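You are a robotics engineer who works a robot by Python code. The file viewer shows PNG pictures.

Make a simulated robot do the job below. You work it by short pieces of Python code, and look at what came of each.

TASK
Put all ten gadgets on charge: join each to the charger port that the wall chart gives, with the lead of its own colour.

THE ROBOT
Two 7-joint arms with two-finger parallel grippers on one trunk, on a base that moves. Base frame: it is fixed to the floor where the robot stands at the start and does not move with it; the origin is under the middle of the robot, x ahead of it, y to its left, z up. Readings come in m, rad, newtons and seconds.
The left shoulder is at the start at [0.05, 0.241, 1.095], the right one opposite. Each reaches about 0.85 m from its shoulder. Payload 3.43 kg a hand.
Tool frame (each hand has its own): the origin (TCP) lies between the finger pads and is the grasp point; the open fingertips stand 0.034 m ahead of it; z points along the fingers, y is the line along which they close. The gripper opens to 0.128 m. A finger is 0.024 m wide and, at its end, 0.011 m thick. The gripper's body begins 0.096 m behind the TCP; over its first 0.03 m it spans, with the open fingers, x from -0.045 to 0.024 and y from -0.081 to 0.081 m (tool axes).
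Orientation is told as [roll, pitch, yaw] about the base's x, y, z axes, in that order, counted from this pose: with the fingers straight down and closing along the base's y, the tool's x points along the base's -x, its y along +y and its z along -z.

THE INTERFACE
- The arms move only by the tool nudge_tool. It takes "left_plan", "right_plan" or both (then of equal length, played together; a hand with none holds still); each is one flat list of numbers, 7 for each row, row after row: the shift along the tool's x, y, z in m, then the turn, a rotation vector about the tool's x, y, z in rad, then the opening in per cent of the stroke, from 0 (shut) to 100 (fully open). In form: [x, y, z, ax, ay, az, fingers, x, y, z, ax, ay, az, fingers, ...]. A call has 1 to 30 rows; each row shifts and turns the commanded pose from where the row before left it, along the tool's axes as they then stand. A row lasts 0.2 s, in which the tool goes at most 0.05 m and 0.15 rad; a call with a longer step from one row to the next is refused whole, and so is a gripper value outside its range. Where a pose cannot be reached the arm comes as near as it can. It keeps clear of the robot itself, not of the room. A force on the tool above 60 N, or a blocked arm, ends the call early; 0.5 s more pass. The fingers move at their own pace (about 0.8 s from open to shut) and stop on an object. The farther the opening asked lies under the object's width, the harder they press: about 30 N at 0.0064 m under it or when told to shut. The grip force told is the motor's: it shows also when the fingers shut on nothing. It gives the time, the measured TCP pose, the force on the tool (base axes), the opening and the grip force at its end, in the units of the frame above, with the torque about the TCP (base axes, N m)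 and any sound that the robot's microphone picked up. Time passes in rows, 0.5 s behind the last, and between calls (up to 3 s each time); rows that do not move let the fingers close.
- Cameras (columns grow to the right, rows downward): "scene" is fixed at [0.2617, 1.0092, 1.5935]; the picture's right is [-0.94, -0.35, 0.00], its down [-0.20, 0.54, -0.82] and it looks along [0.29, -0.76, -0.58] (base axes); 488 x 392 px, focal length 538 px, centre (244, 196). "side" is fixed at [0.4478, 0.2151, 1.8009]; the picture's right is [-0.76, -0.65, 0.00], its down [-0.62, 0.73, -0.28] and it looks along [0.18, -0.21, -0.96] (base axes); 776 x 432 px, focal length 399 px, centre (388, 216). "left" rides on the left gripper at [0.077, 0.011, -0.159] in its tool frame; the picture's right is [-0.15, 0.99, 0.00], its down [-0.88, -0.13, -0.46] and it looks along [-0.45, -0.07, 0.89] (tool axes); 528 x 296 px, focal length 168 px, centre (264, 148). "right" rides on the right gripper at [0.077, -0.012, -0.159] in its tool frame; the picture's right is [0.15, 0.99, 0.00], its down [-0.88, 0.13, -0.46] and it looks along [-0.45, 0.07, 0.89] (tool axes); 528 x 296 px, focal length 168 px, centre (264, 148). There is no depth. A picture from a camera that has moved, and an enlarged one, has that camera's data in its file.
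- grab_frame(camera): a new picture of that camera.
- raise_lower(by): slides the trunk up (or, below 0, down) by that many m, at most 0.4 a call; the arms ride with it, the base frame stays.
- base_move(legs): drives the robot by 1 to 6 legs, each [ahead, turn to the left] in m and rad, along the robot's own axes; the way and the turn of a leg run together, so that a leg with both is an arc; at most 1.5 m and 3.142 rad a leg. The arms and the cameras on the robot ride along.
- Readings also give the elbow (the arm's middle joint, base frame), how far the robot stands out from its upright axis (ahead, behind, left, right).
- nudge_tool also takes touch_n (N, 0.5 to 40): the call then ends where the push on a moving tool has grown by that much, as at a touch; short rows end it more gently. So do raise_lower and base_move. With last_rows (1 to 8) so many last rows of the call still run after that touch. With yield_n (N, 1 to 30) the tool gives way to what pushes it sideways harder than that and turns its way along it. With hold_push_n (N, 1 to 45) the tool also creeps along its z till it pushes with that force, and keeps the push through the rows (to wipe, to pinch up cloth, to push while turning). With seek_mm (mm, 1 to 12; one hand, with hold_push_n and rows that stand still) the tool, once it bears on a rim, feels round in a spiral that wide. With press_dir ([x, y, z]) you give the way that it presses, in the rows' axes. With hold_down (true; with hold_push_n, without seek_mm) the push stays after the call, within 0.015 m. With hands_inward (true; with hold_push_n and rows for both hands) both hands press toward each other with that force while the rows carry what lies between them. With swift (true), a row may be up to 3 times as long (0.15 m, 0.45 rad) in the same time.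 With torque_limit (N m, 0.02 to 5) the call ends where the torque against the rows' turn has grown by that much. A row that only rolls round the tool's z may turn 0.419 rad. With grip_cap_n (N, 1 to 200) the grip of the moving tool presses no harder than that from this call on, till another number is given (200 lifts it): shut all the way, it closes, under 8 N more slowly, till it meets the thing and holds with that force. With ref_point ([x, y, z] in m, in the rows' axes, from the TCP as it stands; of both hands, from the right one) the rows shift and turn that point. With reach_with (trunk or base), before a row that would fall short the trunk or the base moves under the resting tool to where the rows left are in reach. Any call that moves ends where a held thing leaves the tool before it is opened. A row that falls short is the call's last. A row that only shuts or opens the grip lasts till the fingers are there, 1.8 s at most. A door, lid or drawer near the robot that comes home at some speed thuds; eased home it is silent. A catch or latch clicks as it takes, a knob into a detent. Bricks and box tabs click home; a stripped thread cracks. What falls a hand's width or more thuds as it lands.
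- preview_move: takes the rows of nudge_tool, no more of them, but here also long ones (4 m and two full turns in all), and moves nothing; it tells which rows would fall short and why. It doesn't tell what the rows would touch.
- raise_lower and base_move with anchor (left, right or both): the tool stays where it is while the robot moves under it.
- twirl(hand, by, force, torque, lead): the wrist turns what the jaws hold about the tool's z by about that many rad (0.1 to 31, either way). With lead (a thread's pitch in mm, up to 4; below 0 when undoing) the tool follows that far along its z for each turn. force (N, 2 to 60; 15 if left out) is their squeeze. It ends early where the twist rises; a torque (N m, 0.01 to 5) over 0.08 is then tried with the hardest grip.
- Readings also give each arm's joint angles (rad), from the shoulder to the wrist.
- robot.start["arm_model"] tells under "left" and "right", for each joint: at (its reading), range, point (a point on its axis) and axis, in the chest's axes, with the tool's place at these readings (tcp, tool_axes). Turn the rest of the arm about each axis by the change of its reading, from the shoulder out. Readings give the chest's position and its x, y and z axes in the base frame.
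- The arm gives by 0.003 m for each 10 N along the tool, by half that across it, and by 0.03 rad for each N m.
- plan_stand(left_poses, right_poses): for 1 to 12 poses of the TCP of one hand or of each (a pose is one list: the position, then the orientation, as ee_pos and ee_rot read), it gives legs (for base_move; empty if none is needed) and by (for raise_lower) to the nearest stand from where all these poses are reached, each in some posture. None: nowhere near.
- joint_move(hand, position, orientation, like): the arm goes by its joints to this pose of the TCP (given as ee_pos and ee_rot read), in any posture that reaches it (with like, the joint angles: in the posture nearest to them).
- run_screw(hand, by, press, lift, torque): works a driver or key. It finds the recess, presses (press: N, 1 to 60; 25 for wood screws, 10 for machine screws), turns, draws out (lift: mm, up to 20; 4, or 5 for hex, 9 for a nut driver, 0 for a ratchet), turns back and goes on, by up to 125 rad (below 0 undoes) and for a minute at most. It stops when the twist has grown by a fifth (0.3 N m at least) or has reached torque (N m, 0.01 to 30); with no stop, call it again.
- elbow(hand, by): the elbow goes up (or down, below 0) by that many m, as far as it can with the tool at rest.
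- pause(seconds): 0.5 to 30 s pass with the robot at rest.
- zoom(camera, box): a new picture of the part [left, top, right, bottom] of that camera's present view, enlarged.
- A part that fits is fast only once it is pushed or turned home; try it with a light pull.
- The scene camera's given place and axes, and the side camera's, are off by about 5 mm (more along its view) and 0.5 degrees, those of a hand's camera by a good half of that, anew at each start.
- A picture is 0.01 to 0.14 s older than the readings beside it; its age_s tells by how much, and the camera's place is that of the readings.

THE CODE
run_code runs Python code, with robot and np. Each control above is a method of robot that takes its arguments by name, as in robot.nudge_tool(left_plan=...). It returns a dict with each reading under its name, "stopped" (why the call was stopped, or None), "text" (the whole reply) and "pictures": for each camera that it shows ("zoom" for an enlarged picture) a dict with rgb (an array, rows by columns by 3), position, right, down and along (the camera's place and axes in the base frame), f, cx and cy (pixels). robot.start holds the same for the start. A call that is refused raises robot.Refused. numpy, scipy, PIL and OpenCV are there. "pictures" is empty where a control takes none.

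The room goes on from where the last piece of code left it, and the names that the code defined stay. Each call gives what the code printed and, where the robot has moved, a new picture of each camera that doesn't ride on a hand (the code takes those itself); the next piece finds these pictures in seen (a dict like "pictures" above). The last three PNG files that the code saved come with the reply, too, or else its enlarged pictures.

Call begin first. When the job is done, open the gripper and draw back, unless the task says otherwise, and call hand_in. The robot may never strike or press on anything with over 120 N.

Request:
begin()

```text
The code runs in /workdir/runs/start0.
clock: 0.0
left_ee_pos: [0.2821, 0.117, 1.1248]
left_ee_rot: [-0.002, 0.0, 0.0]
left_force: [-1.4, 0.6, -0.2]
left_wrist_torque: [0.0, -0.01, -0.03]
left_gripper_width: 0.1276
left_grip_force: 0.0
left_joint angles: [2.18, 0.59, -1.286, 1.957, 2.314, -1.892, 1.573]
left_elbow: [0.2671, 0.3998, 1.2529]
right_ee_pos: [0.2772, -0.1255, 1.0743]
right_ee_rot: [-0.002, -0.003, -0.002]
right_force: [0.7, 0.4, 0.6]
right_wrist_torque: [0.0, -0.02, -0.02]
right_gripper_width: 0.1276
right_grip_force: 0.1
right_joint angles: [1.822, 0.56, -1.011, 2.119, -0.977, 2.011, -1.386]
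right_elbow: [0.3091, -0.3921, 1.176]
trunk travel left (down, up): [-0.266, 0.135]
robot x, y, heading: [-0.0005, 0.0007, -0.002]
stands out: [0.376, 0.28, 0.462, 0.461]
chest position: [-0.0007, -0.0003, 1.0939]
chest axes: [[1.0, 0.0, 0.0], [0.0, 1.0, 0.0], [0.0, 0.0, 1.0]]
at 0 s; pictures: scene, side
```

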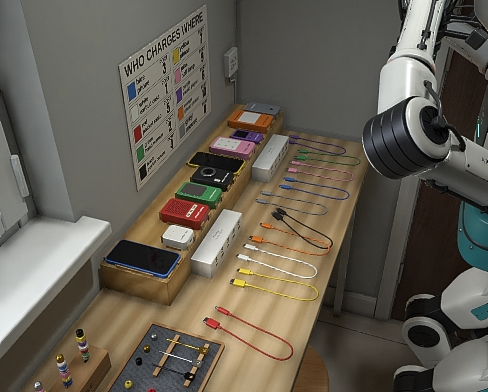

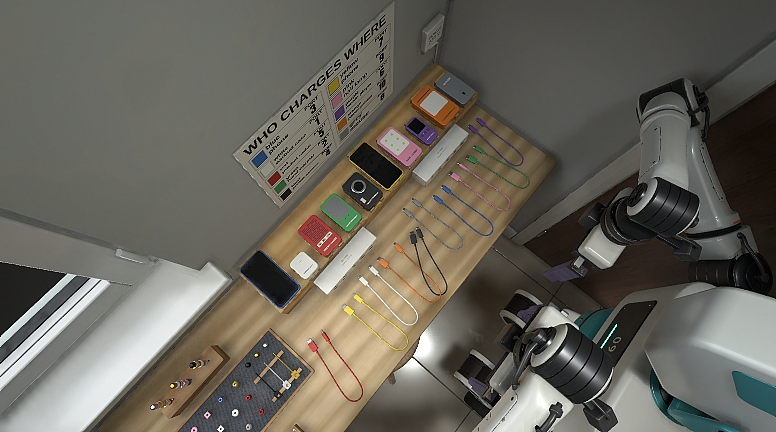

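```python
from PIL import Image
import cv2
print(robot.start.keys())
print(robot.start['arm_model'])
def sv(p,name,s=1):
    im=Image.fromarray(p['rgb'] if isinstance(p,dict) else p)
    if s!=1: im=im.resize((int(im.width*s),int(im.height*s)),Image.LANCZOS)
    im.save(name)
z=robot.zoom(camera='scene',box=[105,0,225,195]); print(z['text']); print({k:v for k,v in z['pictures']['zoom'].items() if k!='rgb'})
sv(z['pictures']['zoom'],'a.png')
z=robot.zoom(camera='side',box=[225,0,405,215]); sv(z['pictures']['zoom'],'b.png')
z=robot.zoom(camera='side',box=[230,50,560,410]); sv(z['pictures']['zoom'],'c.png')
```

```text
dict_keys(['stopped', 'text', 'clock', 'left_ee_pos', 'left_ee_rot', 'left_force', 'left_wrist_torque', 'left_gripper_width', 'left_grip_force', 'left_joint angles', 'left_elbow', 'right_ee_pos', 'right_ee_rot', 'right_force', 'right_wrist_torque', 'right_gripper_width', 'right_grip_force', 'right_joint angles', 'right_elbow', 'trunk travel left (down, up)', 'robot x, y, heading', 'stands out', 'chest position', 'chest axes', 'pictures', 'arm_model'])
{'left': {'at': [2.17904, 0.5901, -1.28561, 1.95686, 2.31413, -1.89281, 1.57184], 'range': [[-1.15192, 2.96706], [-0.40143, 2.56563], [-2.56563, 2.56563], [0.03491, 2.51327], [-2.86234, 2.86234], [-2.00713, 2.00713], [-3.00197, 3.00197]], 'point': [[0.05, 0.1767, 0.0], [0.05, 0.2411, 0.0], [0.1134, 0.2929, 0.0442], [0.2669, 0.3977, 0.1579], [0.2817, 0.311, 0.2012], [0.2817, 0.1175, 0.266], [0.2817, 0.1175, 0.211]], 'axis': [[0.0, -1.0, 0.0], [-0.5714, 0.0, 0.8206], [-0.6819, -0.5564, -0.4748], [0.6768, -0.2337, -0.6981], [-0.0002, 0.9482, -0.3177], [-1.0, -0.0002, -0.0001], [-0.0001, 0.0013, 1.0]], 'slides': [False, False, False, False, False, False, False], 'tcp': [0.2817, 0.1172, 0.03], 'tool_axes': [[-1.0, -0.0012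, -0.0001], [-0.0012, 1.0, -0.0013], [0.0001, -0.0013, -1.0]]}, 'right': {'at': [1.82212, 0.56095, -1.01037, 2.11866, -0.97721, 2.00992, -1.38509], 'range': [[-1.15192, 2.96706], [-0.40143, 2.56563], [-2.56563, 2.56563], [0.03491, 2.51327], [-2.86234, 2.86234], [-2.00713, 2.00713], [-3.00197, 3.00197]], 'point': [[0.05, -0.1768, 0.0], [0.05, -0.2412, 0.0], [0.1263, -0.2906, 0.0196], [0.3103, -0.3917, 0.0778], [0.3114, -0.308, 0.1288], [0.2773, -0.1265, 0.2156], [0.2773, -0.1265, 0.1606]], 'axis': [[0.0, -1.0, 0.0], [0.2487, 0.0, -0.9686], [0.8201, -0.532, 0.2106], [-0.4846, -0.4501, 0.7501], [-0.1674, 0.8893, 0.4255], [-0.9828, -0.1849, -0.0002], [0.0001, 0.0004, -1.0]], 'slides': [False, False, False, False, False, False, False], 'tcp': [0.2773, -0.1264, -0.0204], 'tool_axes': [[-1.0, -0.0002, -0.0001], [-0.0002, 1.0, 0.0004], [0.0001, 0.0004, -1.0]]}}
2.01 times; it has an f, cx and cy of its own
{'position': array([0.2617, 1.0092, 1.5935]), 'right': array([-0.9362, -0.3514,  0.    ]), 'down': array([-0.2031,  0.5413, -0.8159]), 'along': array([ 0.2867, -0.7639, -0.5781]), 'f': 1082.5, 'cx': 402.8, 'cy': 394.0, 'age_s': 0.017}
at 0 s; pictures: a.png, b.png, c.png
```

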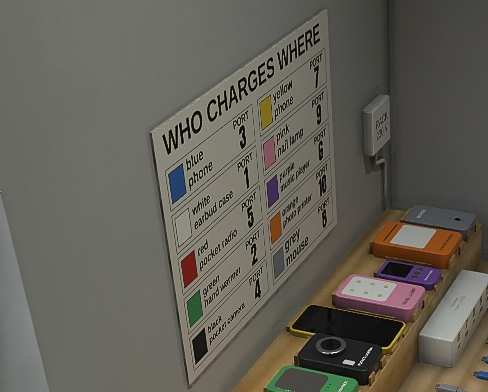

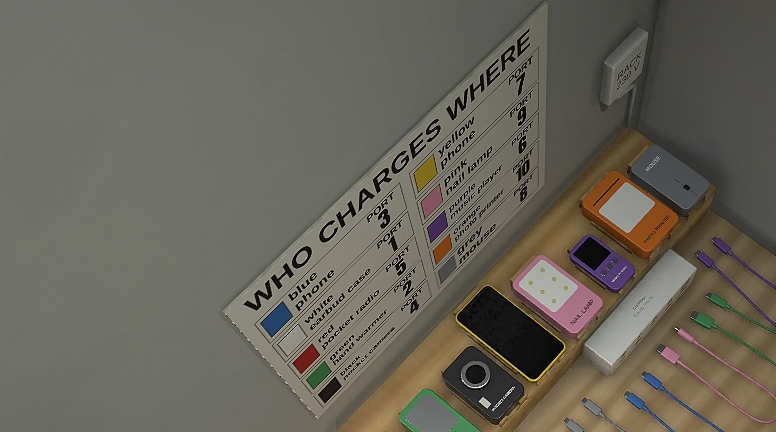

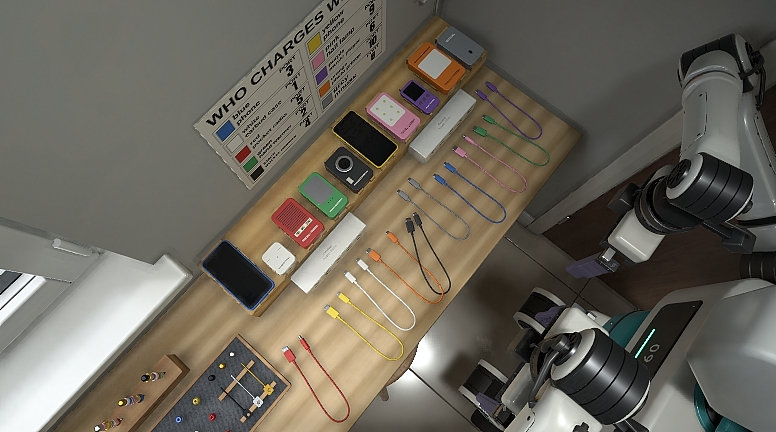

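```python
def zm(cam,box,name,s=1):
    z=robot.zoom(camera=cam,box=box); p=z['pictures']['zoom']; sv(p,name,s); return p
zm('scene',[160,190,290,294],'a.png',2)
zm('scene',[210,100,340,204],'b.png',2)
zm('side',[290,210,460,310],'c.png',1.5)
```

```text
at 0 s; pictures: a.png, b.png, c.png
```

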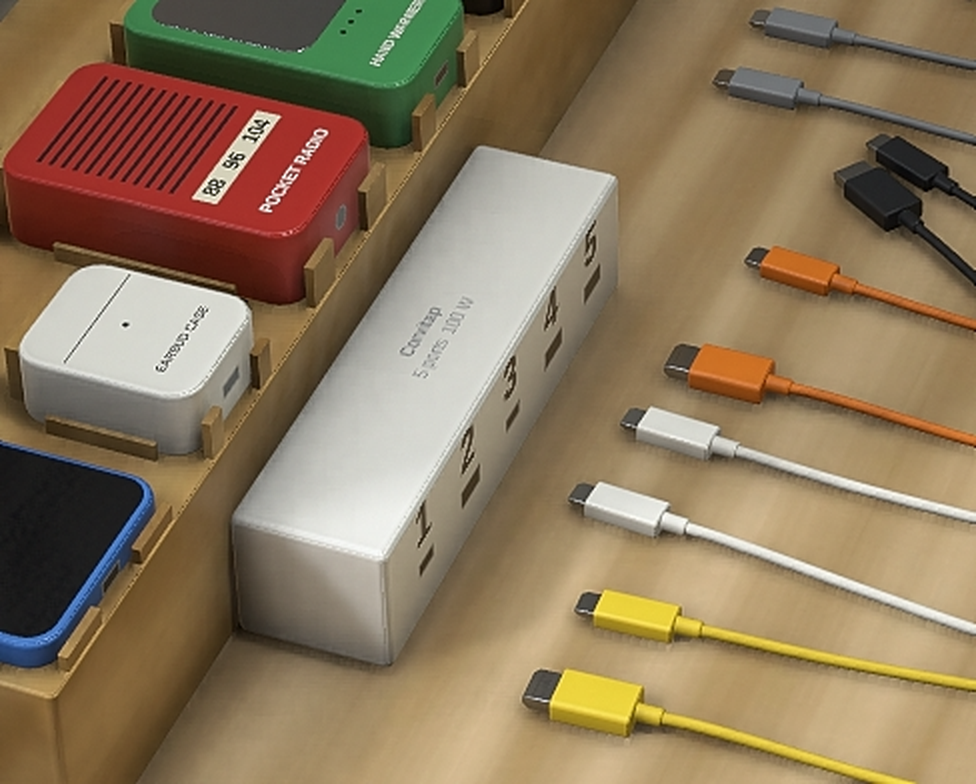

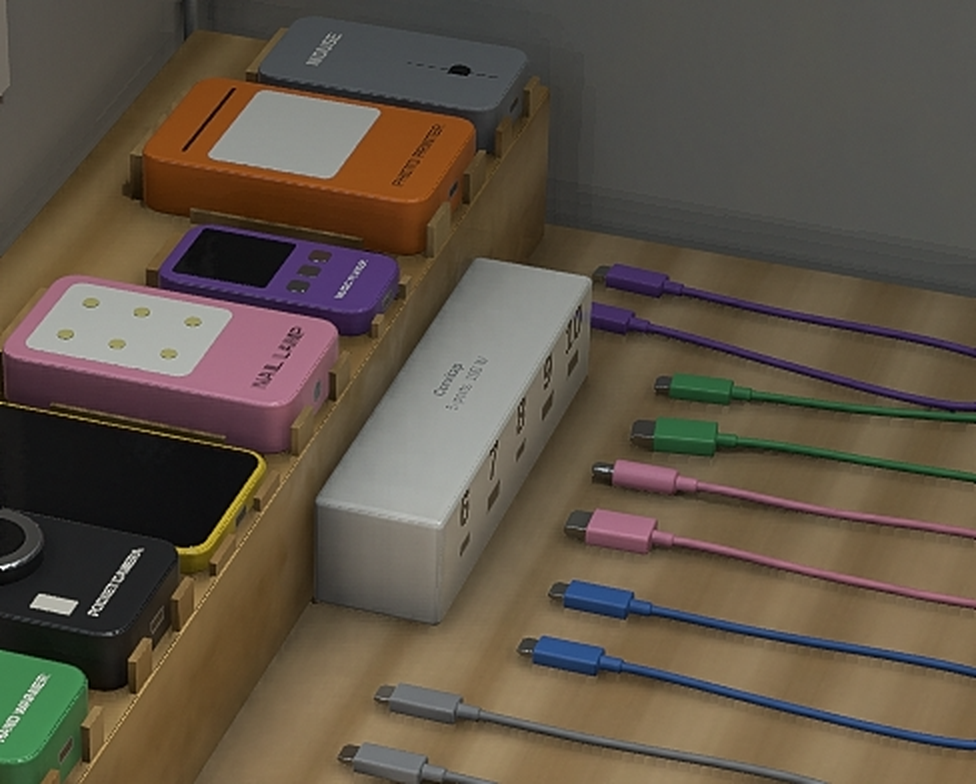

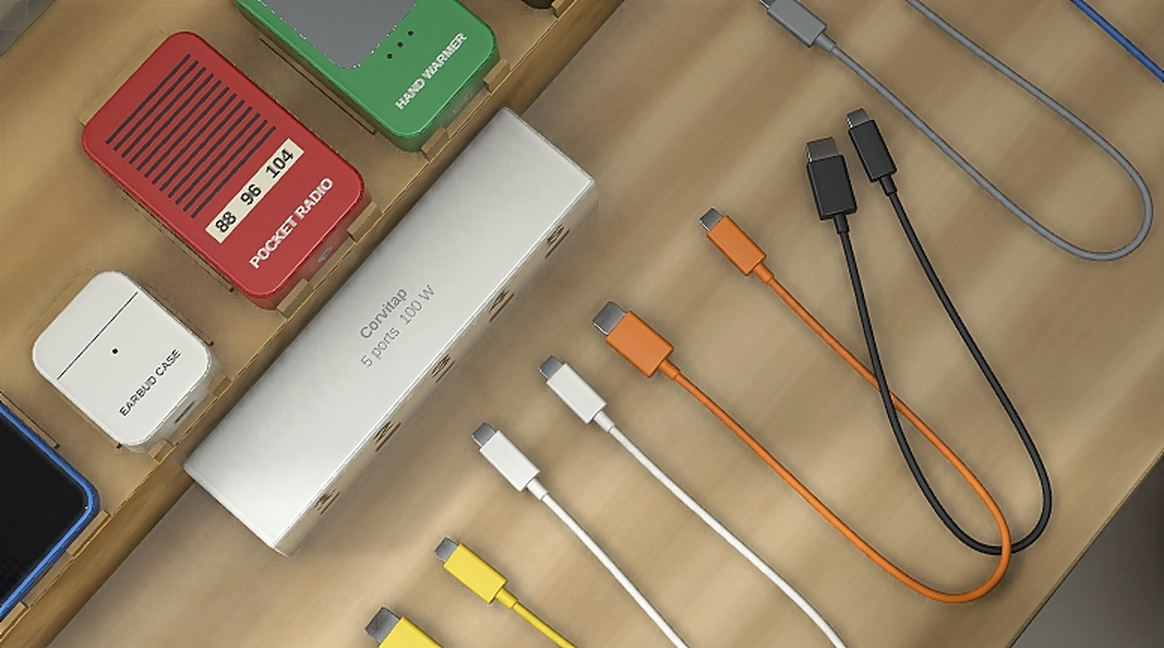

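```python
l=robot.grab_frame(camera='left'); r=robot.grab_frame(camera='right')
print(l['pictures'].keys()); print({k:v for k,v in l['pictures']['left'].items() if k!='rgb'})
sv(l['pictures']['left'],'a.png',2); sv(r['pictures']['right'],'b.png',2)
zm('scene',[120,40,220,190],'c.png',2)
```

```text
dict_keys(['left'])
{'position': array([0.205 , 0.1298, 1.2822]), 'right': array([ 0.1448,  0.9895, -0.0023]), 'down': array([ 0.8807, -0.1278,  0.4562]), 'along': array([ 0.4511, -0.0681, -0.8899]), 'f': 168.3, 'cx': 264.0, 'cy': 148.0, 'age_s': 0.029}
at 0 s; pictures: a.png, b.png, c.png
```

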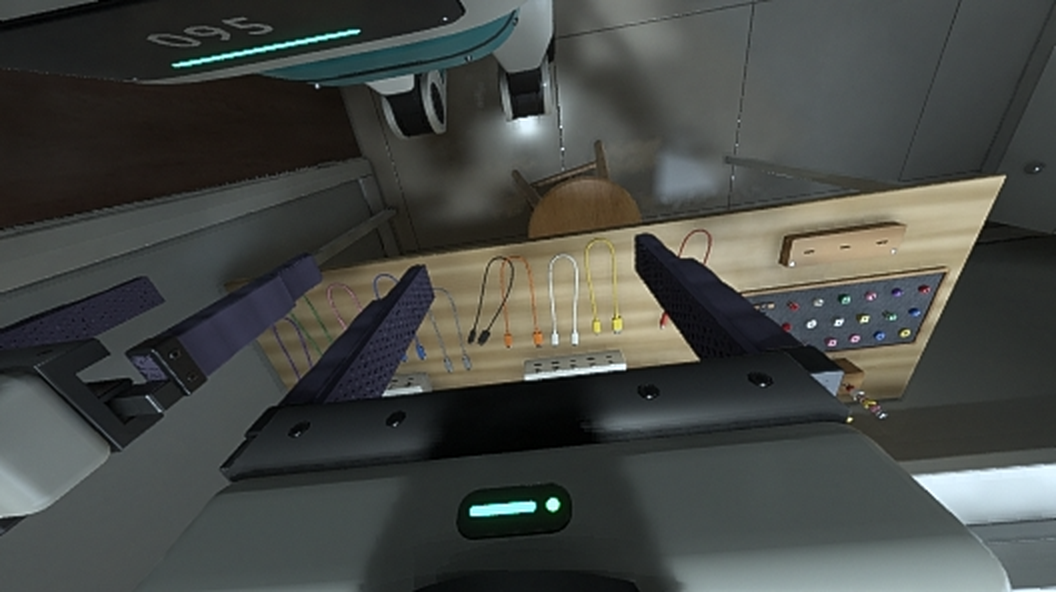

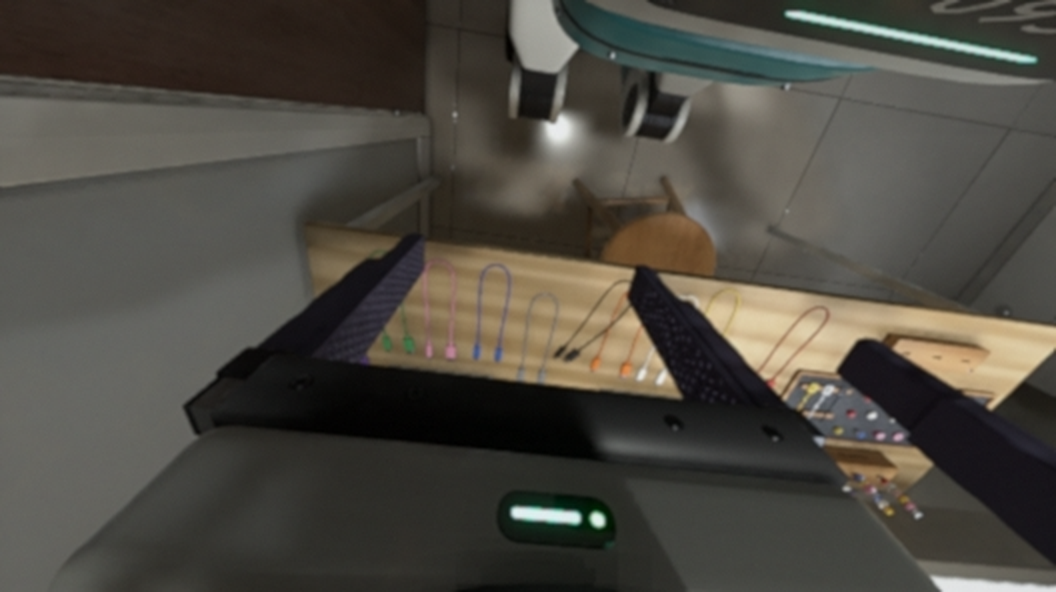

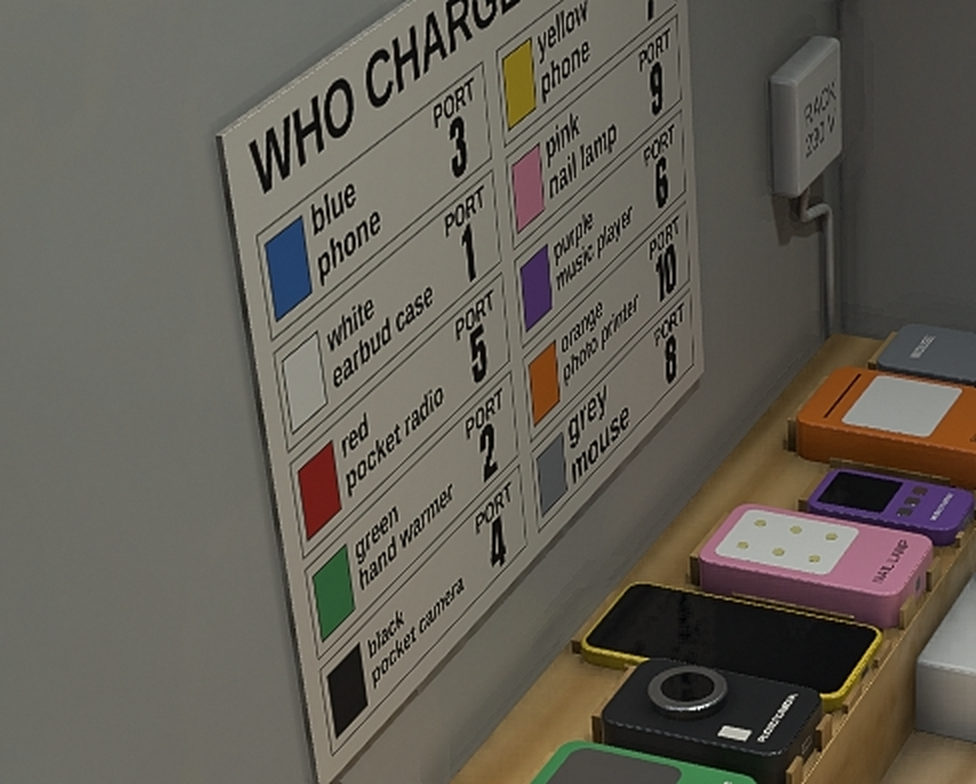

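```python
from scipy.spatial.transform import Rotation as Rot
np.set_printoptions(precision=4,suppress=True,linewidth=160)
def ray(p,u,v):
    d=np.array(p['along'])+np.array(p['right'])*(u-p['cx'])/p['f']+np.array(p['down'])*(v-p['cy'])/p['f']
    return np.array(p['position']),d/np.linalg.norm(d)
def proj(p,X):
    d=np.array(X)-np.array(p['position']); zz=d@np.array(p['along'])
    return np.stack([p['cx']+p['f']*(d@np.array(p['right']))/zz,p['cy']+p['f']*(d@np.array(p['down']))/zz],-1)
def tri(*rs):
    A=np.zeros((3,3));b=np.zeros(3)
    for o,d in rs:
        M=np.eye(3)-np.outer(d,d);A+=M;b+=M@o
    X=np.linalg.solve(A,b)
    return X,[float(np.linalg.norm(np.cross(X-o,d))) for o,d in rs]
def onz(p,u,v,z):
    o,d=ray(p,u,v);return o+d*(z-o[2])/d[2]
pa=robot.zoom(camera='scene',box=[160,190,290,294])['pictures']['zoom']
pc=robot.zoom(camera='side',box=[290,210,460,310])['pictures']['zoom']
for a,c in [((234,518),(186,466)),((386,560),(285,553)),((617,178),(598,182)),((478,146),(507,108)),((126,325),(115,351)),((577,493),(483,432)),((755,258),(710,217))]:
    print(tri(ray(pa,a[0]/2,a[1]/2),ray(pc,c[0]/1.5,c[1]/1.5)))
S0=robot.start['pictures']
```

```text
(array([0.6638, 0.2458, 0.8225]), [0.00412230815723192, 0.004122308157232042])
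(array([0.6153, 0.2458, 0.8219]), [0.005744762213604931, 0.005744762213605121])
(array([0.6169, 0.0632, 0.8263]), [0.004174759865318284, 0.004174759865318069])
(array([0.6633, 0.064 , 0.827 ]), [0.004492717037179385, 0.004492717037179543])
(array([0.7013, 0.2309, 0.8706]), [0.004068648250477649, 0.004068648250477377])
(array([0.5926, 0.1617, 0.7845]), [0.004122321943547925, 0.0041223219435479125])
(array([0.5795, 0.0386, 0.7867]), [0.003566717789717031, 0.0035667177897170483])
at 0 s; pictures: 011_zoom.png, 012_zoom.png
```

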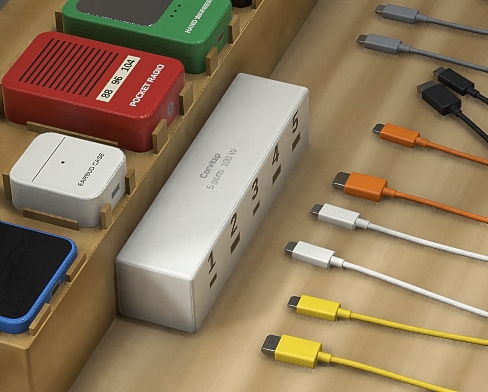

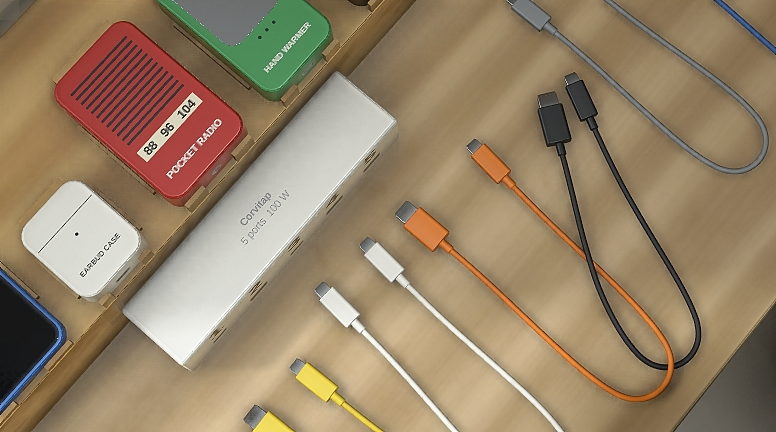

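```python
from PIL import ImageDraw
def rect(p,origin,ex,ey,w,h,res):
    # image pixel (i,j) -> origin+ex*i*res+ey*j*res
    ii,jj=np.meshgrid(np.arange(w),np.arange(h))
    X=np.array(origin)[None,None]+ii[...,None]*res*np.array(ex)+jj[...,None]*res*np.array(ey)
    uv=proj(p,X).astype(np.float32)-0.5
    im=cv2.remap(p['rgb'],uv[...,0],uv[...,1],cv2.INTER_CUBIC,borderMode=cv2.BORDER_CONSTANT)
    H,W=p['rgb'].shape[:2]
    m=(uv[...,0]>1)&(uv[...,0]<W-2)&(uv[...,1]>1)&(uv[...,1]<H-2)
    return im,m
def topview(name,z=0.784,xr=(0.36,0.86),yr=(-0.47,0.50),res=0.0006,cam='side',grid=0.05,zoomf=3.0):
    w=int((yr[1]-yr[0])/res);h=int((xr[1]-xr[0])/res)
    out=np.zeros((h,w,3),np.uint8);done=np.zeros((h,w),bool)
    P=S0[cam];H,W=P['rgb'].shape[:2]
    org=[xr[1],yr[1],z]
    ii,jj=np.meshgrid(np.arange(w),np.arange(h))
    X=np.array(org)[None,None]+ii[...,None]*res*np.array([0,-1,0])+jj[...,None]*res*np.array([-1,0,0])
    uv=proj(P,X); ok=(uv[...,0]>2)&(uv[...,0]<W-2)&(uv[...,1]>2)&(uv[...,1]<H-2)
    bw,bh=W/zoomf,H/zoomf
    u0,u1=uv[ok][:,0].min()-2,uv[ok][:,0].max()+2;v0,v1=uv[ok][:,1].min()-2,uv[ok][:,1].max()+2
    us=np.linspace(u0,max(u0,u1-bw),int(np.ceil(max(0,u1-u0-bw)/(bw-6)))+1);vs=np.linspace(v0,max(v0,v1-bh),int(np.ceil(max(0,v1-v0-bh)/(bh-6)))+1)
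    for u in us:
        for v in vs:
            u=min(u,W-bw);v=min(v,H-bh)
            mm=ok&~done&(uv[...,0]>u)&(uv[...,0]<u+bw)&(uv[...,1]>v)&(uv[...,1]<v+bh)
            if not mm.any():continue
            p=robot.zoom(camera=cam,box=[float(u),float(v),float(u+bw),float(v+bh)])['pictures']['zoom']
            im,m=rect(p,org,[0,-1,0],[-1,0,0],w,h,res);m&=~done;out[m]=im[m];done|=m
    I=Image.fromarray(out);d=ImageDraw.Draw(I)
    if grid:
        for y in np.arange(np.ceil(yr[0]/grid)*grid,yr[1],grid):
            i=(yr[1]-y)/res;d.line([(i,0),(i,12)],fill=(255,255,0));d.line([(i,h-12),(i,h)],fill=(255,255,0));d.text((i+2,12),'%.2f'%y,fill=(255,255,0))
            for x in np.arange(np.ceil(xr[0]/grid)*grid,xr[1],grid):
                j=(xr[1]-x)/res;d.line([(i-2,j),(i+2,j)],fill=(0,255,255));d.line([(i,j-2),(i,j+2)],fill=(0,255,255))
        for x in np.arange(np.ceil(xr[0]/grid)*grid,xr[1],grid):
            j=(xr[1]-x)/res;d.text((2,j-5),'%.2f'%x,fill=(255,255,0))
    I.save(name);return out
T0=topview('a.png')
```

```text
at 0 s; pictures: a.png
```

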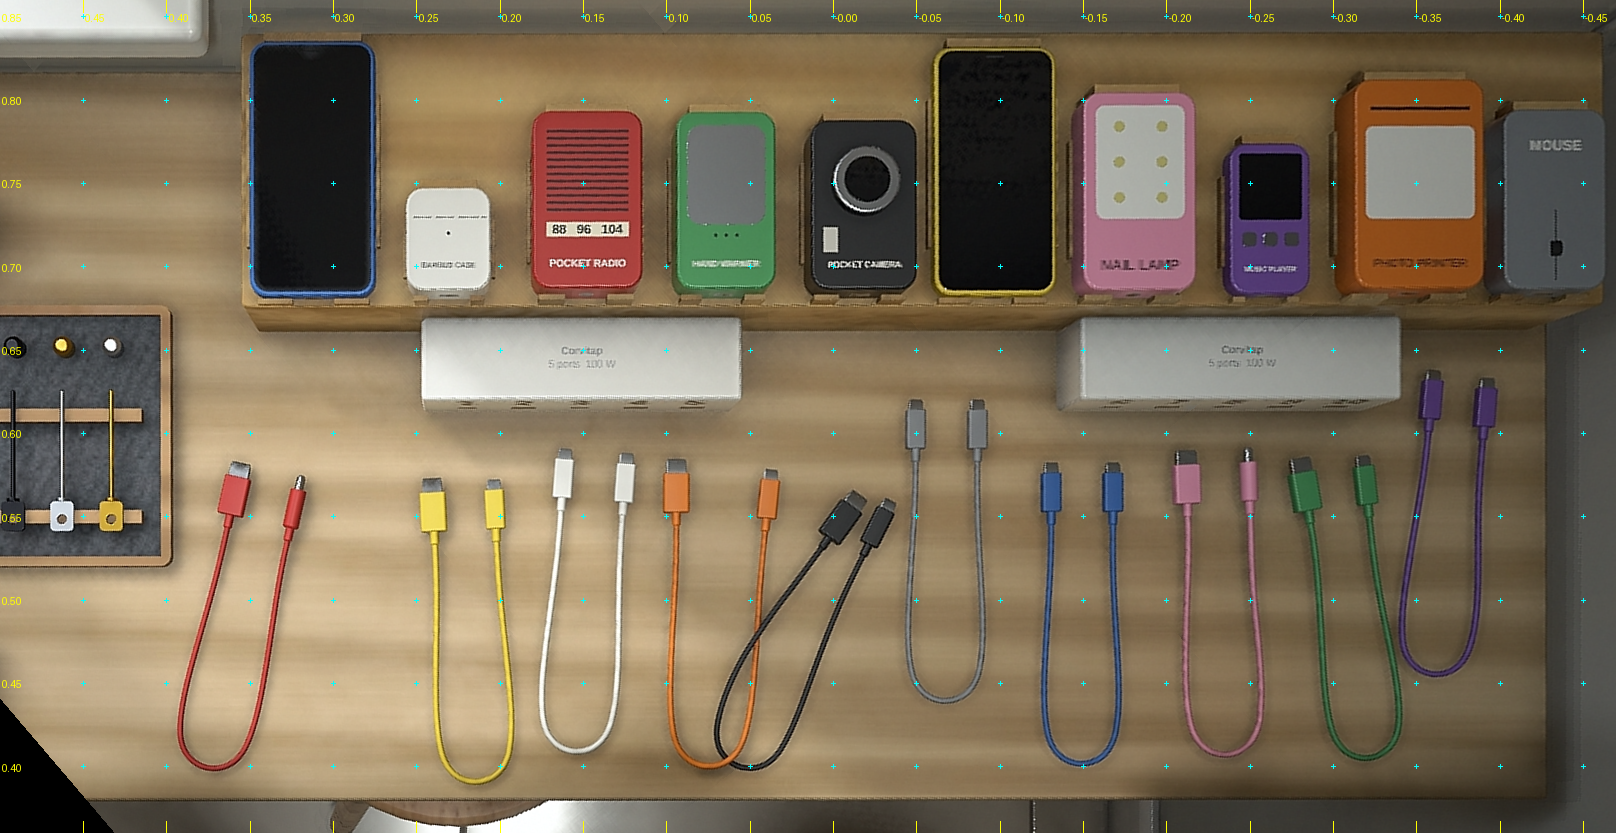

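```python
import time
for hand,y in [('left',0.31),('left',0.0),('right',-0.39),('right',0.0)]:
    r=robot.plan_stand(**{hand+'_poses':[[0.65,y,0.89,0,0,0],[0.55,y,0.815,0,0,0]]})
    print(hand,y,r['text'] if r else r)
a=zm('left',[200,20,380,140],'a.png',2)
b=zm('right',[240,20,420,150],'b.png',2)
c=zm('side',[440,180,700,430],'c.png',1.5)
```

```text
left 0.31 legs: [[0.0, -0.785], [0.1061, 0.0], [0.0, 0.524]]
by: 0.0
left 0.0 legs: [[0.0, -0.785], [0.1061, 0.0], [0.0, 0.524]]
by: 0.0
right -0.39 legs: [[0.0, -0.785], [0.1061, 0.0], [0.0, 1.047]]
by: 0.0
right 0.0 legs: [[0.0, -0.785], [0.1061, 0.0], [0.0, 1.309]]
by: 0.0
at 0 s; pictures: scene, side, a.png, b.png, c.png
```

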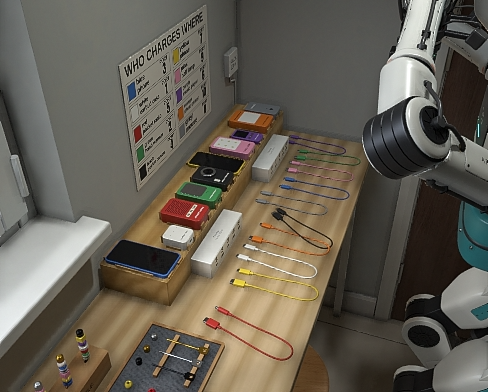

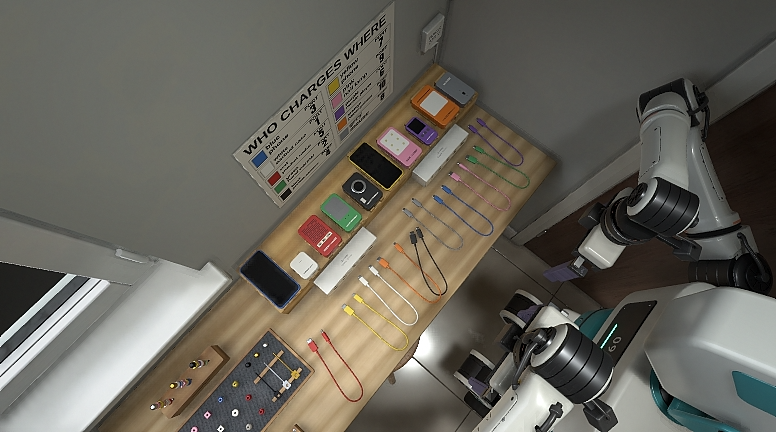

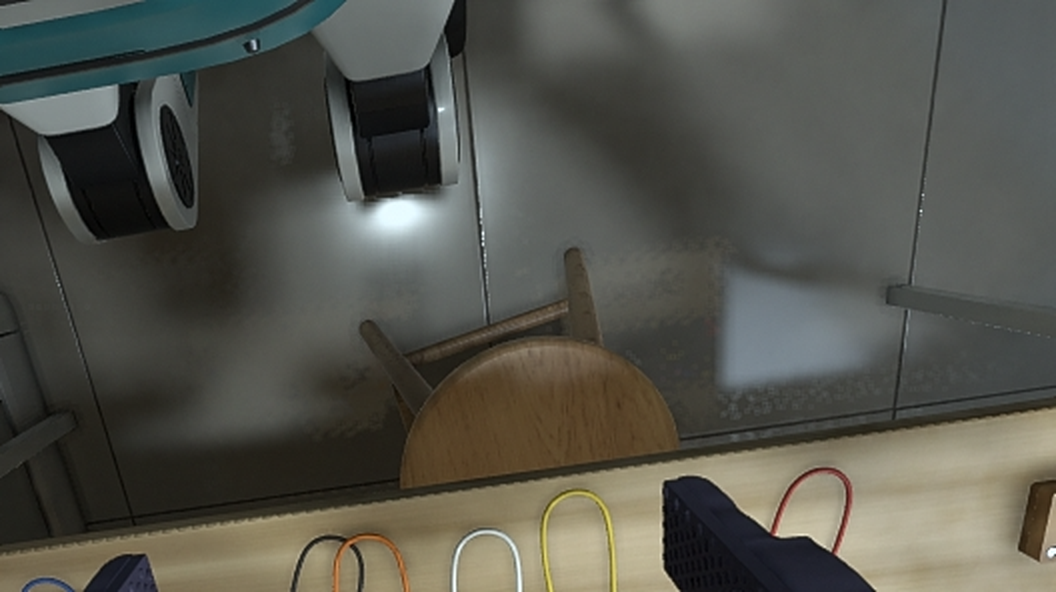

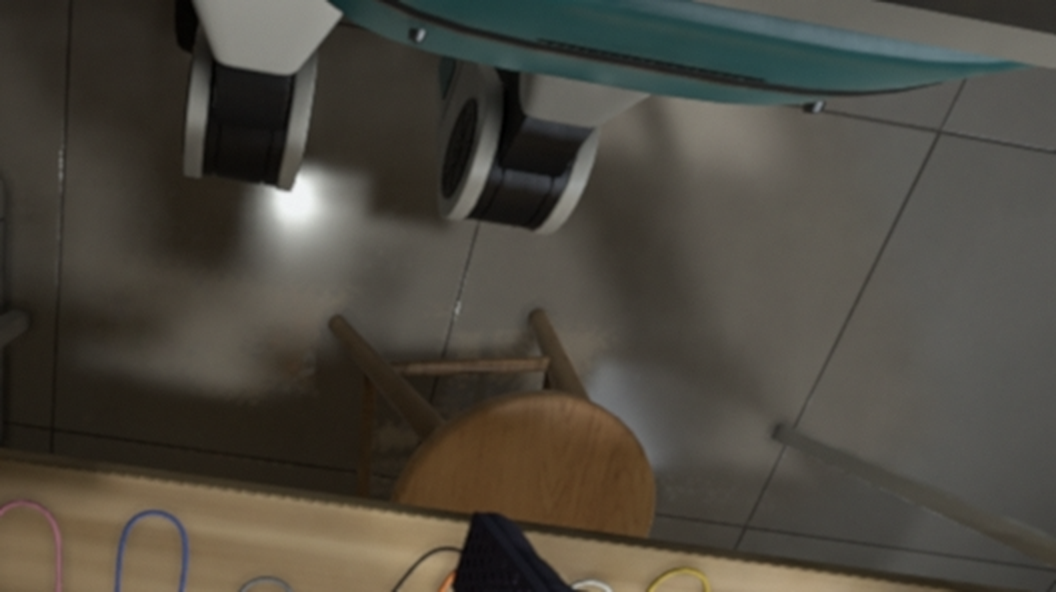

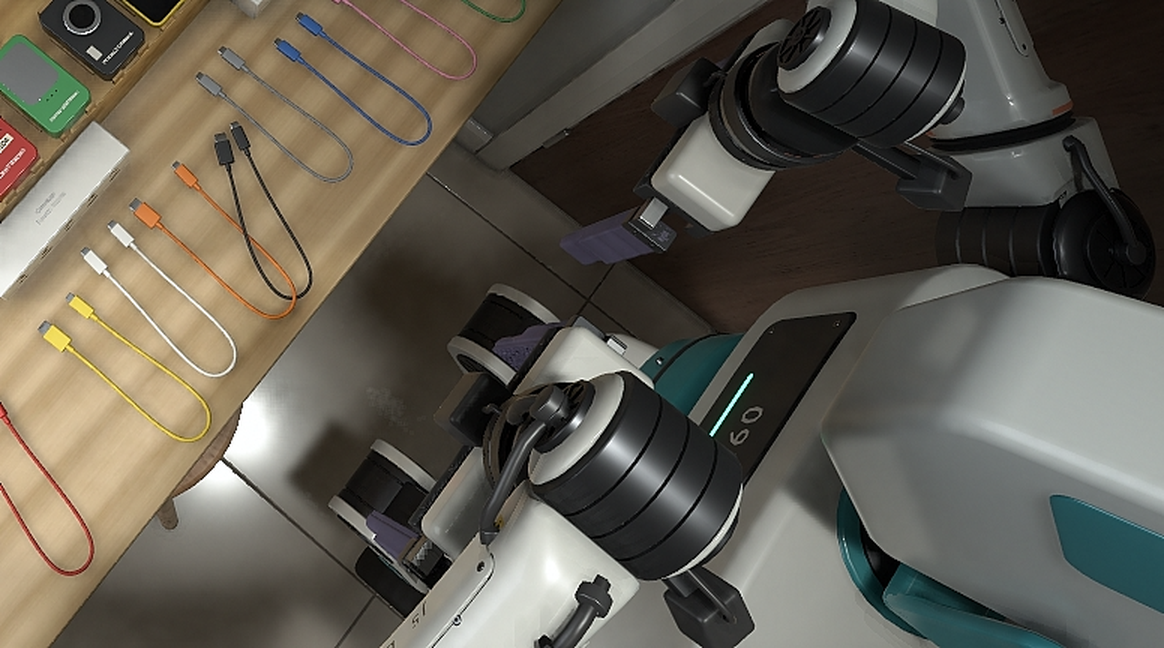

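```python
for nm,ua,ub in [('foot1',(366,325),(336,320)),('foot2',(574,252),(537,313)),('tableleg',(890,295),(775,433))]:
    print(nm,onz(a,ua[0]/2,ua[1]/2,0),onz(b,ub[0]/2,ub[1]/2,0))
print('wheel',onz(a,400/2,198/2,0.08),onz(a,130/2,238/2,0.08),onz(b,240/2,182/2,0.08),onz(b,510/2,228/2,0.08))
for z in (0.42,0.45,0.5): print('seat',onz(a,540/2,337/2,z),onz(b,545/2,392/2,z))
zm('scene',[200,0,420,176],'a.png',2)
zm('side',[400,0,700,260],'b.png',1.5)
```

```text
foot1 [0.3507 0.0556 0.    ] [0.3543 0.0535 0.    ]
foot2 [0.2973 0.3607 0.    ] [0.299  0.3561 0.    ]
tableleg [0.4192 0.8064 0.    ] [0.4225 0.8052 0.    ]
wheel [0.1959 0.1286 0.08  ] [ 0.1907 -0.2281  0.08  ] [ 0.1906 -0.1227  0.08  ] [0.1916 0.2511 0.08  ]
seat [0.3388 0.248  0.42  ] [0.3409 0.2225 0.42  ]
seat [0.3342 0.2439 0.45  ] [0.3358 0.2092 0.45  ]
seat [0.3264 0.2371 0.5   ] [0.3272 0.1871 0.5   ]
at 0 s; pictures: a.png, b.png
```

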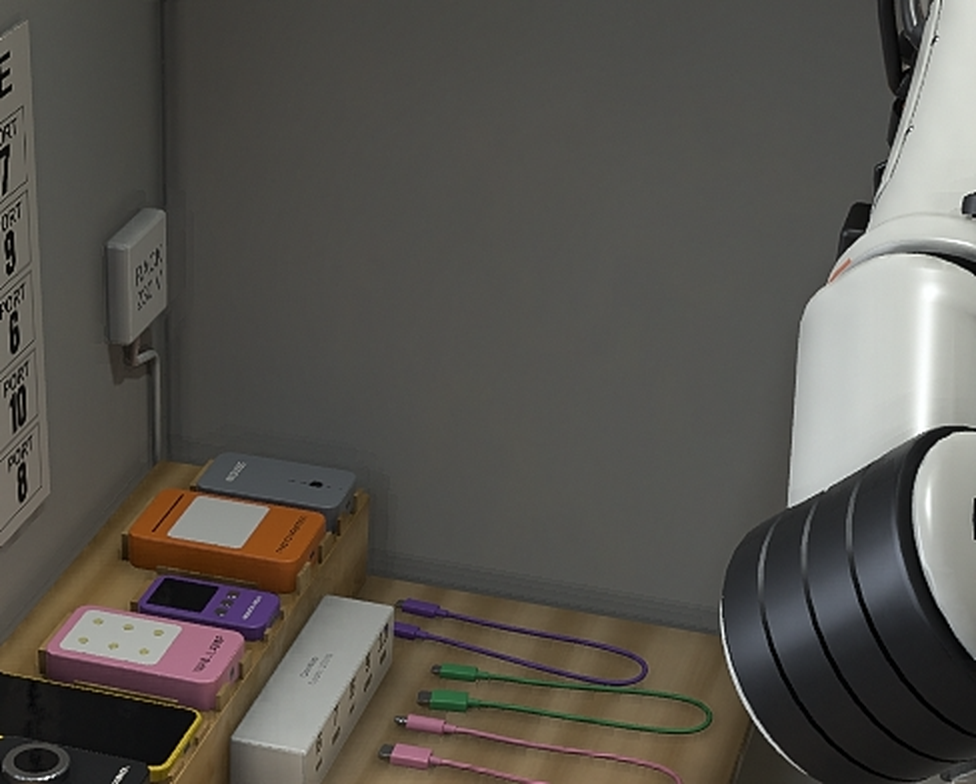

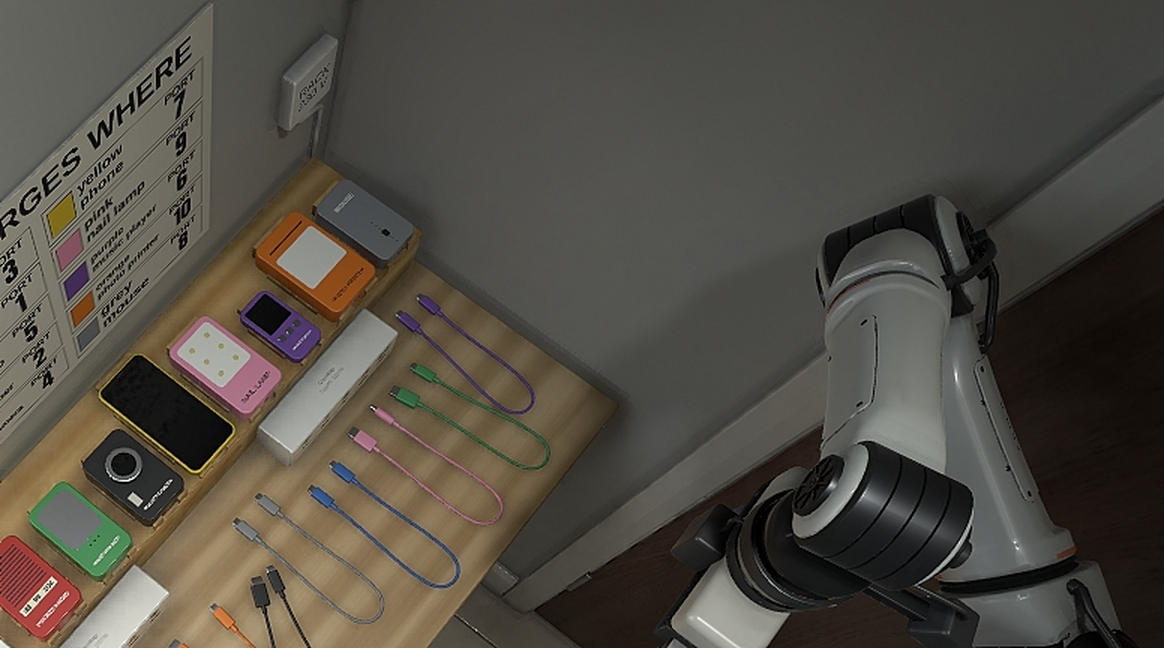

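```python
ps=robot.zoom(camera='scene',box=[200,0,420,176])['pictures']['zoom'];pd=robot.zoom(camera='side',box=[400,0,700,260])['pictures']['zoom']
def vline(rs):
    A=[];B=[]
    for o,d in rs:
        n=np.array([-d[1],d[0]]);n/=np.linalg.norm(n);A.append(n);B.append(n@o[:2])
    return np.linalg.lstsq(np.array(A),np.array(B),rcond=None)[0]
print(vline([ray(ps,166/2,50/2),ray(ps,168/2,400/2),ray(pd,352/1.5,10/1.5),ray(pd,328/1.5,140/1.5)]))
print('door foot',onz(pd,540/1.5,612/1.5,0),onz(pd,510/1.5,598/1.5,0),onz(pd,485/1.5,582/1.5,0),onz(pd,590/1.5,645/1.5,0))
q=zm('right',[130,0,290,130],'a.png',2)
q2=zm('left',[100,40,240,170],'b.png',2)
print(np.array([onz(r['pictures']['right'] if 'pictures' in r and 'right' in r['pictures'] else robot.grab_frame(camera='right')['pictures']['right'],u/2,v/2,0) for u,v in [(427,20),(428,110),(430,180),(430,235)]]))
```

```text
[ 0.852  -0.5076]
door foot [ 0.2115 -0.4828  0.    ] [ 0.269  -0.4685  0.    ] [ 0.3221 -0.4632 -0.    ] [ 0.1066 -0.4915  0.    ]
[[-0.0188 -0.4668  0.    ]
 [ 0.2114 -0.4611  0.    ]
 [ 0.4271 -0.4516  0.    ]
 [ 0.6269 -0.4487  0.    ]]
at 0 s; pictures: a.png, b.png
```

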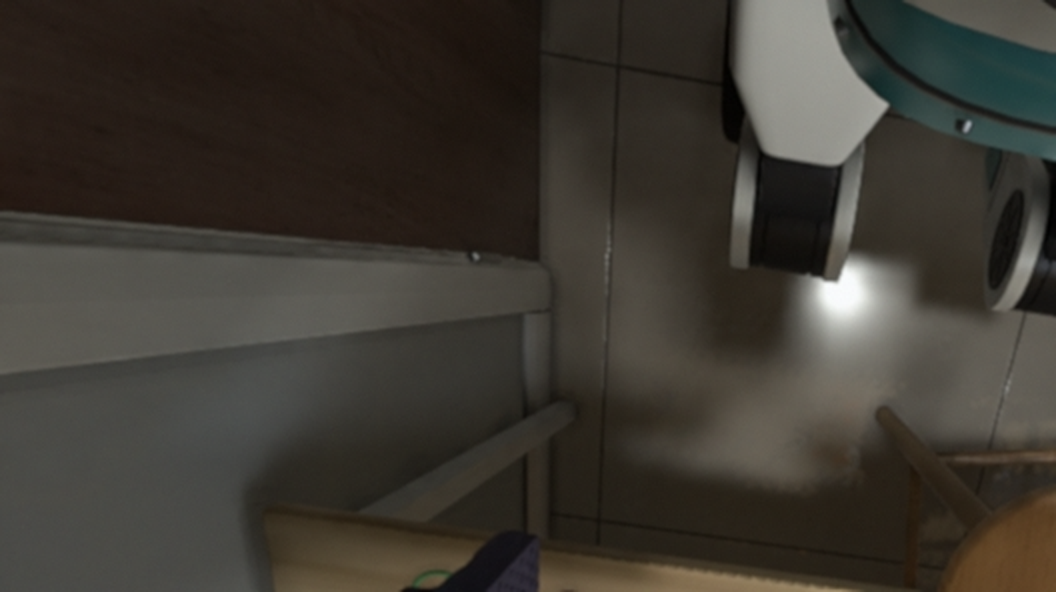

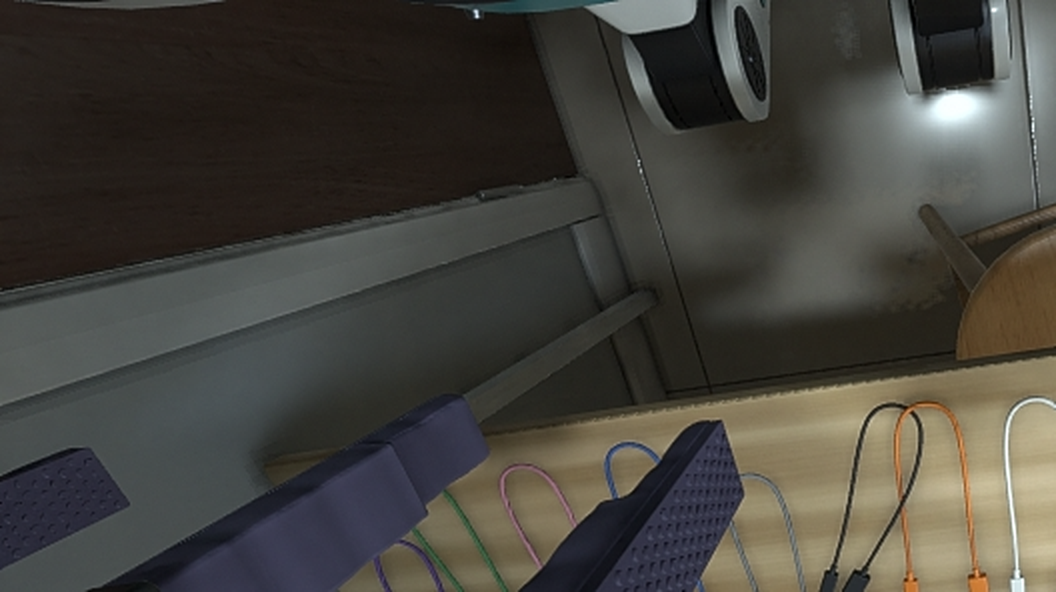

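```python
AM=robot.start['arm_model']
R0=np.diag([-1.,1,-1])
def rpy2R(r): return Rot.from_euler('xyz',r).as_matrix()@R0
def R2rpy(R): return Rot.from_matrix(R@R0.T).as_euler('xyz')
def fk(hand,q):
    m=AM[hand];R=np.eye(3);t=np.zeros(3);pts=[];axs=[]
    for i in range(7):
        p=np.array(m['point'][i]);a=np.array(m['axis'][i]);a/=np.linalg.norm(a)
        pts.append(R@p+t);axs.append(R@a)
        Ri=Rot.from_rotvec(a*(q[i]-m['at'][i])).as_matrix()
        t=R@(p-Ri@p)+t;R=R@Ri
    return R@np.array(m['tcp'])+t,R@np.array(m['tool_axes']).T,np.array(pts),np.array(axs)
from scipy.optimize import least_squares
def ik(hand,p,R,chest,q0,elb=None,w=0.3,Rc=np.eye(3)):
    rg=np.array(AM[hand]['range']);pl=Rc.T@(np.array(p)-chest);Rl=Rc.T@R
    def f(q):
        P,RR,pts,_=fk(hand,q)
        e=[(P-pl)*10,Rot.from_matrix(RR@Rl.T).as_rotvec()*3,(q-q0)*0.001]
        if elb is not None:e.append((pts[3]-Rc.T@(np.array(elb)-chest))*w*0.1)
        return np.concatenate(e)
    s=least_squares(f,np.clip(q0,rg[:,0]+0.06,rg[:,1]-0.06),bounds=(rg[:,0]+0.05,rg[:,1]-0.05))
    P,RR,pts,_=fk(hand,s.x)
    return s.x,np.linalg.norm(P-pl),Rc@pts[3]+chest
ch=np.array([0.09,0,1.094])
qr=np.array(robot.start['right_joint angles']);ql=np.array(robot.start['left_joint angles'])
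for p in [(0.65,-0.39,0.89),(0.565,-0.39,0.815),(0.565,-0.2,0.815),(0.65,0.0,0.89),(0.45,-0.2,1.0)]:
    for e in [(0.35,-0.25,1.5),(0.35,-0.6,1.2),(0.35,-0.3,0.7)]:
        print(p,e,*ik('right',p,R0,ch,qr,e))
print(robot.preview_move(right_plan=[-0.2,-0.1,0,0,0,0,100]))
```

```text
(0.65, -0.39, 0.89) (0.35, -0.25, 1.5) [ 2.0929  0.6883 -2.4813  1.1594 -0.9585  1.2709 -2.952 ] 5.537451292324035e-06 [ 0.3621 -0.4286  1.2036]
(0.65, -0.39, 0.89) (0.35, -0.6, 1.2) [ 1.8529  0.8231 -1.9691  1.1596 -1.3199  1.4774 -2.8552] 1.2404003060431352e-06 [ 0.3576 -0.4559  1.149 ]
(0.65, -0.39, 0.89) (0.35, -0.3, 0.7) [ 1.209   0.7199 -0.7477  1.1596 -2.0838  1.9571 -2.9185] 3.0482218683517173e-06 [ 0.3716 -0.4353  1.022 ]
(0.565, -0.39, 0.815) (0.35, -0.25, 1.5) [ 2.1234  0.9453 -2.5156  1.6067 -1.2382  1.1027 -2.7119] 2.708862488002305e-06 [ 0.3111 -0.4856  1.1805]
(0.565, -0.39, 0.815) (0.35, -0.6, 1.2) [ 2.0066  1.0189 -2.3206  1.6068 -1.3452  1.1999 -2.6814] 1.9713789758535615e-07 [ 0.3044 -0.4974  1.1555]
(0.565, -0.39, 0.815) (0.35, -0.3, 0.7) [ 0.7243  0.848  -0.4413  1.6068 -2.1183  1.9571 -2.8012] 2.894314337612422e-06 [ 0.2937 -0.4679  0.9476]
(0.565, -0.2, 0.815) (0.35, -0.25, 1.5) [ 2.1216  0.4589 -2.5156  1.7163 -1.0613  0.906  -2.3057] 2.065402522243611e-06 [ 0.3897 -0.3679  1.2284]
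(0.565, -0.2, 0.815) (0.35, -0.6, 1.2) [ 1.7677  0.6986 -1.9737  1.7165 -1.4564  1.279  -2.1711] 1.5253188400533016e-06 [ 0.3859 -0.4264  1.1351]
(0.565, -0.2, 0.815) (0.35, -0.3, 0.7) [ 0.9393  0.5774 -0.8284  1.7165 -2.0714  1.9571 -2.3011] 2.403935185918129e-06 [ 0.3641 -0.398   0.9468]
(0.65, 0.0, 0.89) (0.35, -0.25, 1.5) [ 2.0329 -0.1982 -2.5156  0.9135 -0.5047  1.2154 -2.4813] 3.901739712581919e-06 [ 0.4171 -0.1686  1.214 ]
(0.65, 0.0, 0.89) (0.35, -0.6, 1.2) [ 1.7215  0.     -1.7552  0.9139 -1.3388  1.5189 -2.2478] 4.993941634812546e-06 [ 0.447  -0.2215  1.1369]
(0.65, 0.0, 0.89) (0.35, -0.3, 0.7) [ 1.3005 -0.1239 -0.8219  0.9139 -2.3118  1.9571 -2.3624] 3.445158292569412e-06 [ 0.4383 -0.1883  1.0255]
(0.45, -0.2, 1.0) (0.35, -0.25, 1.5) [ 2.7663  0.5901 -2.5156  2.0797 -0.752   1.1906 -2.2939] 2.8681047990631436e-06 [ 0.2518 -0.4039  1.3338]
(0.45, -0.2, 1.0) (0.35, -0.6, 1.2) [ 2.0086  0.8948 -1.5806  2.08   -1.1668  1.7231 -1.9266] 6.49604477051978e-07 [ 0.3299 -0.4704  1.1827]
(0.45, -0.2, 1.0) (0.35, -0.3, 0.7) [ 1.6413  0.8445 -1.1476  2.08   -1.2818  1.9571 -1.8392] 3.636208465329076e-06 [ 0.3584 -0.4608  1.1176]
{'stopped': None, 'text': 'every row is in reach', 'every row is in reach': '', 'pictures': {}}
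at 0 s; pictures: scene, side
```

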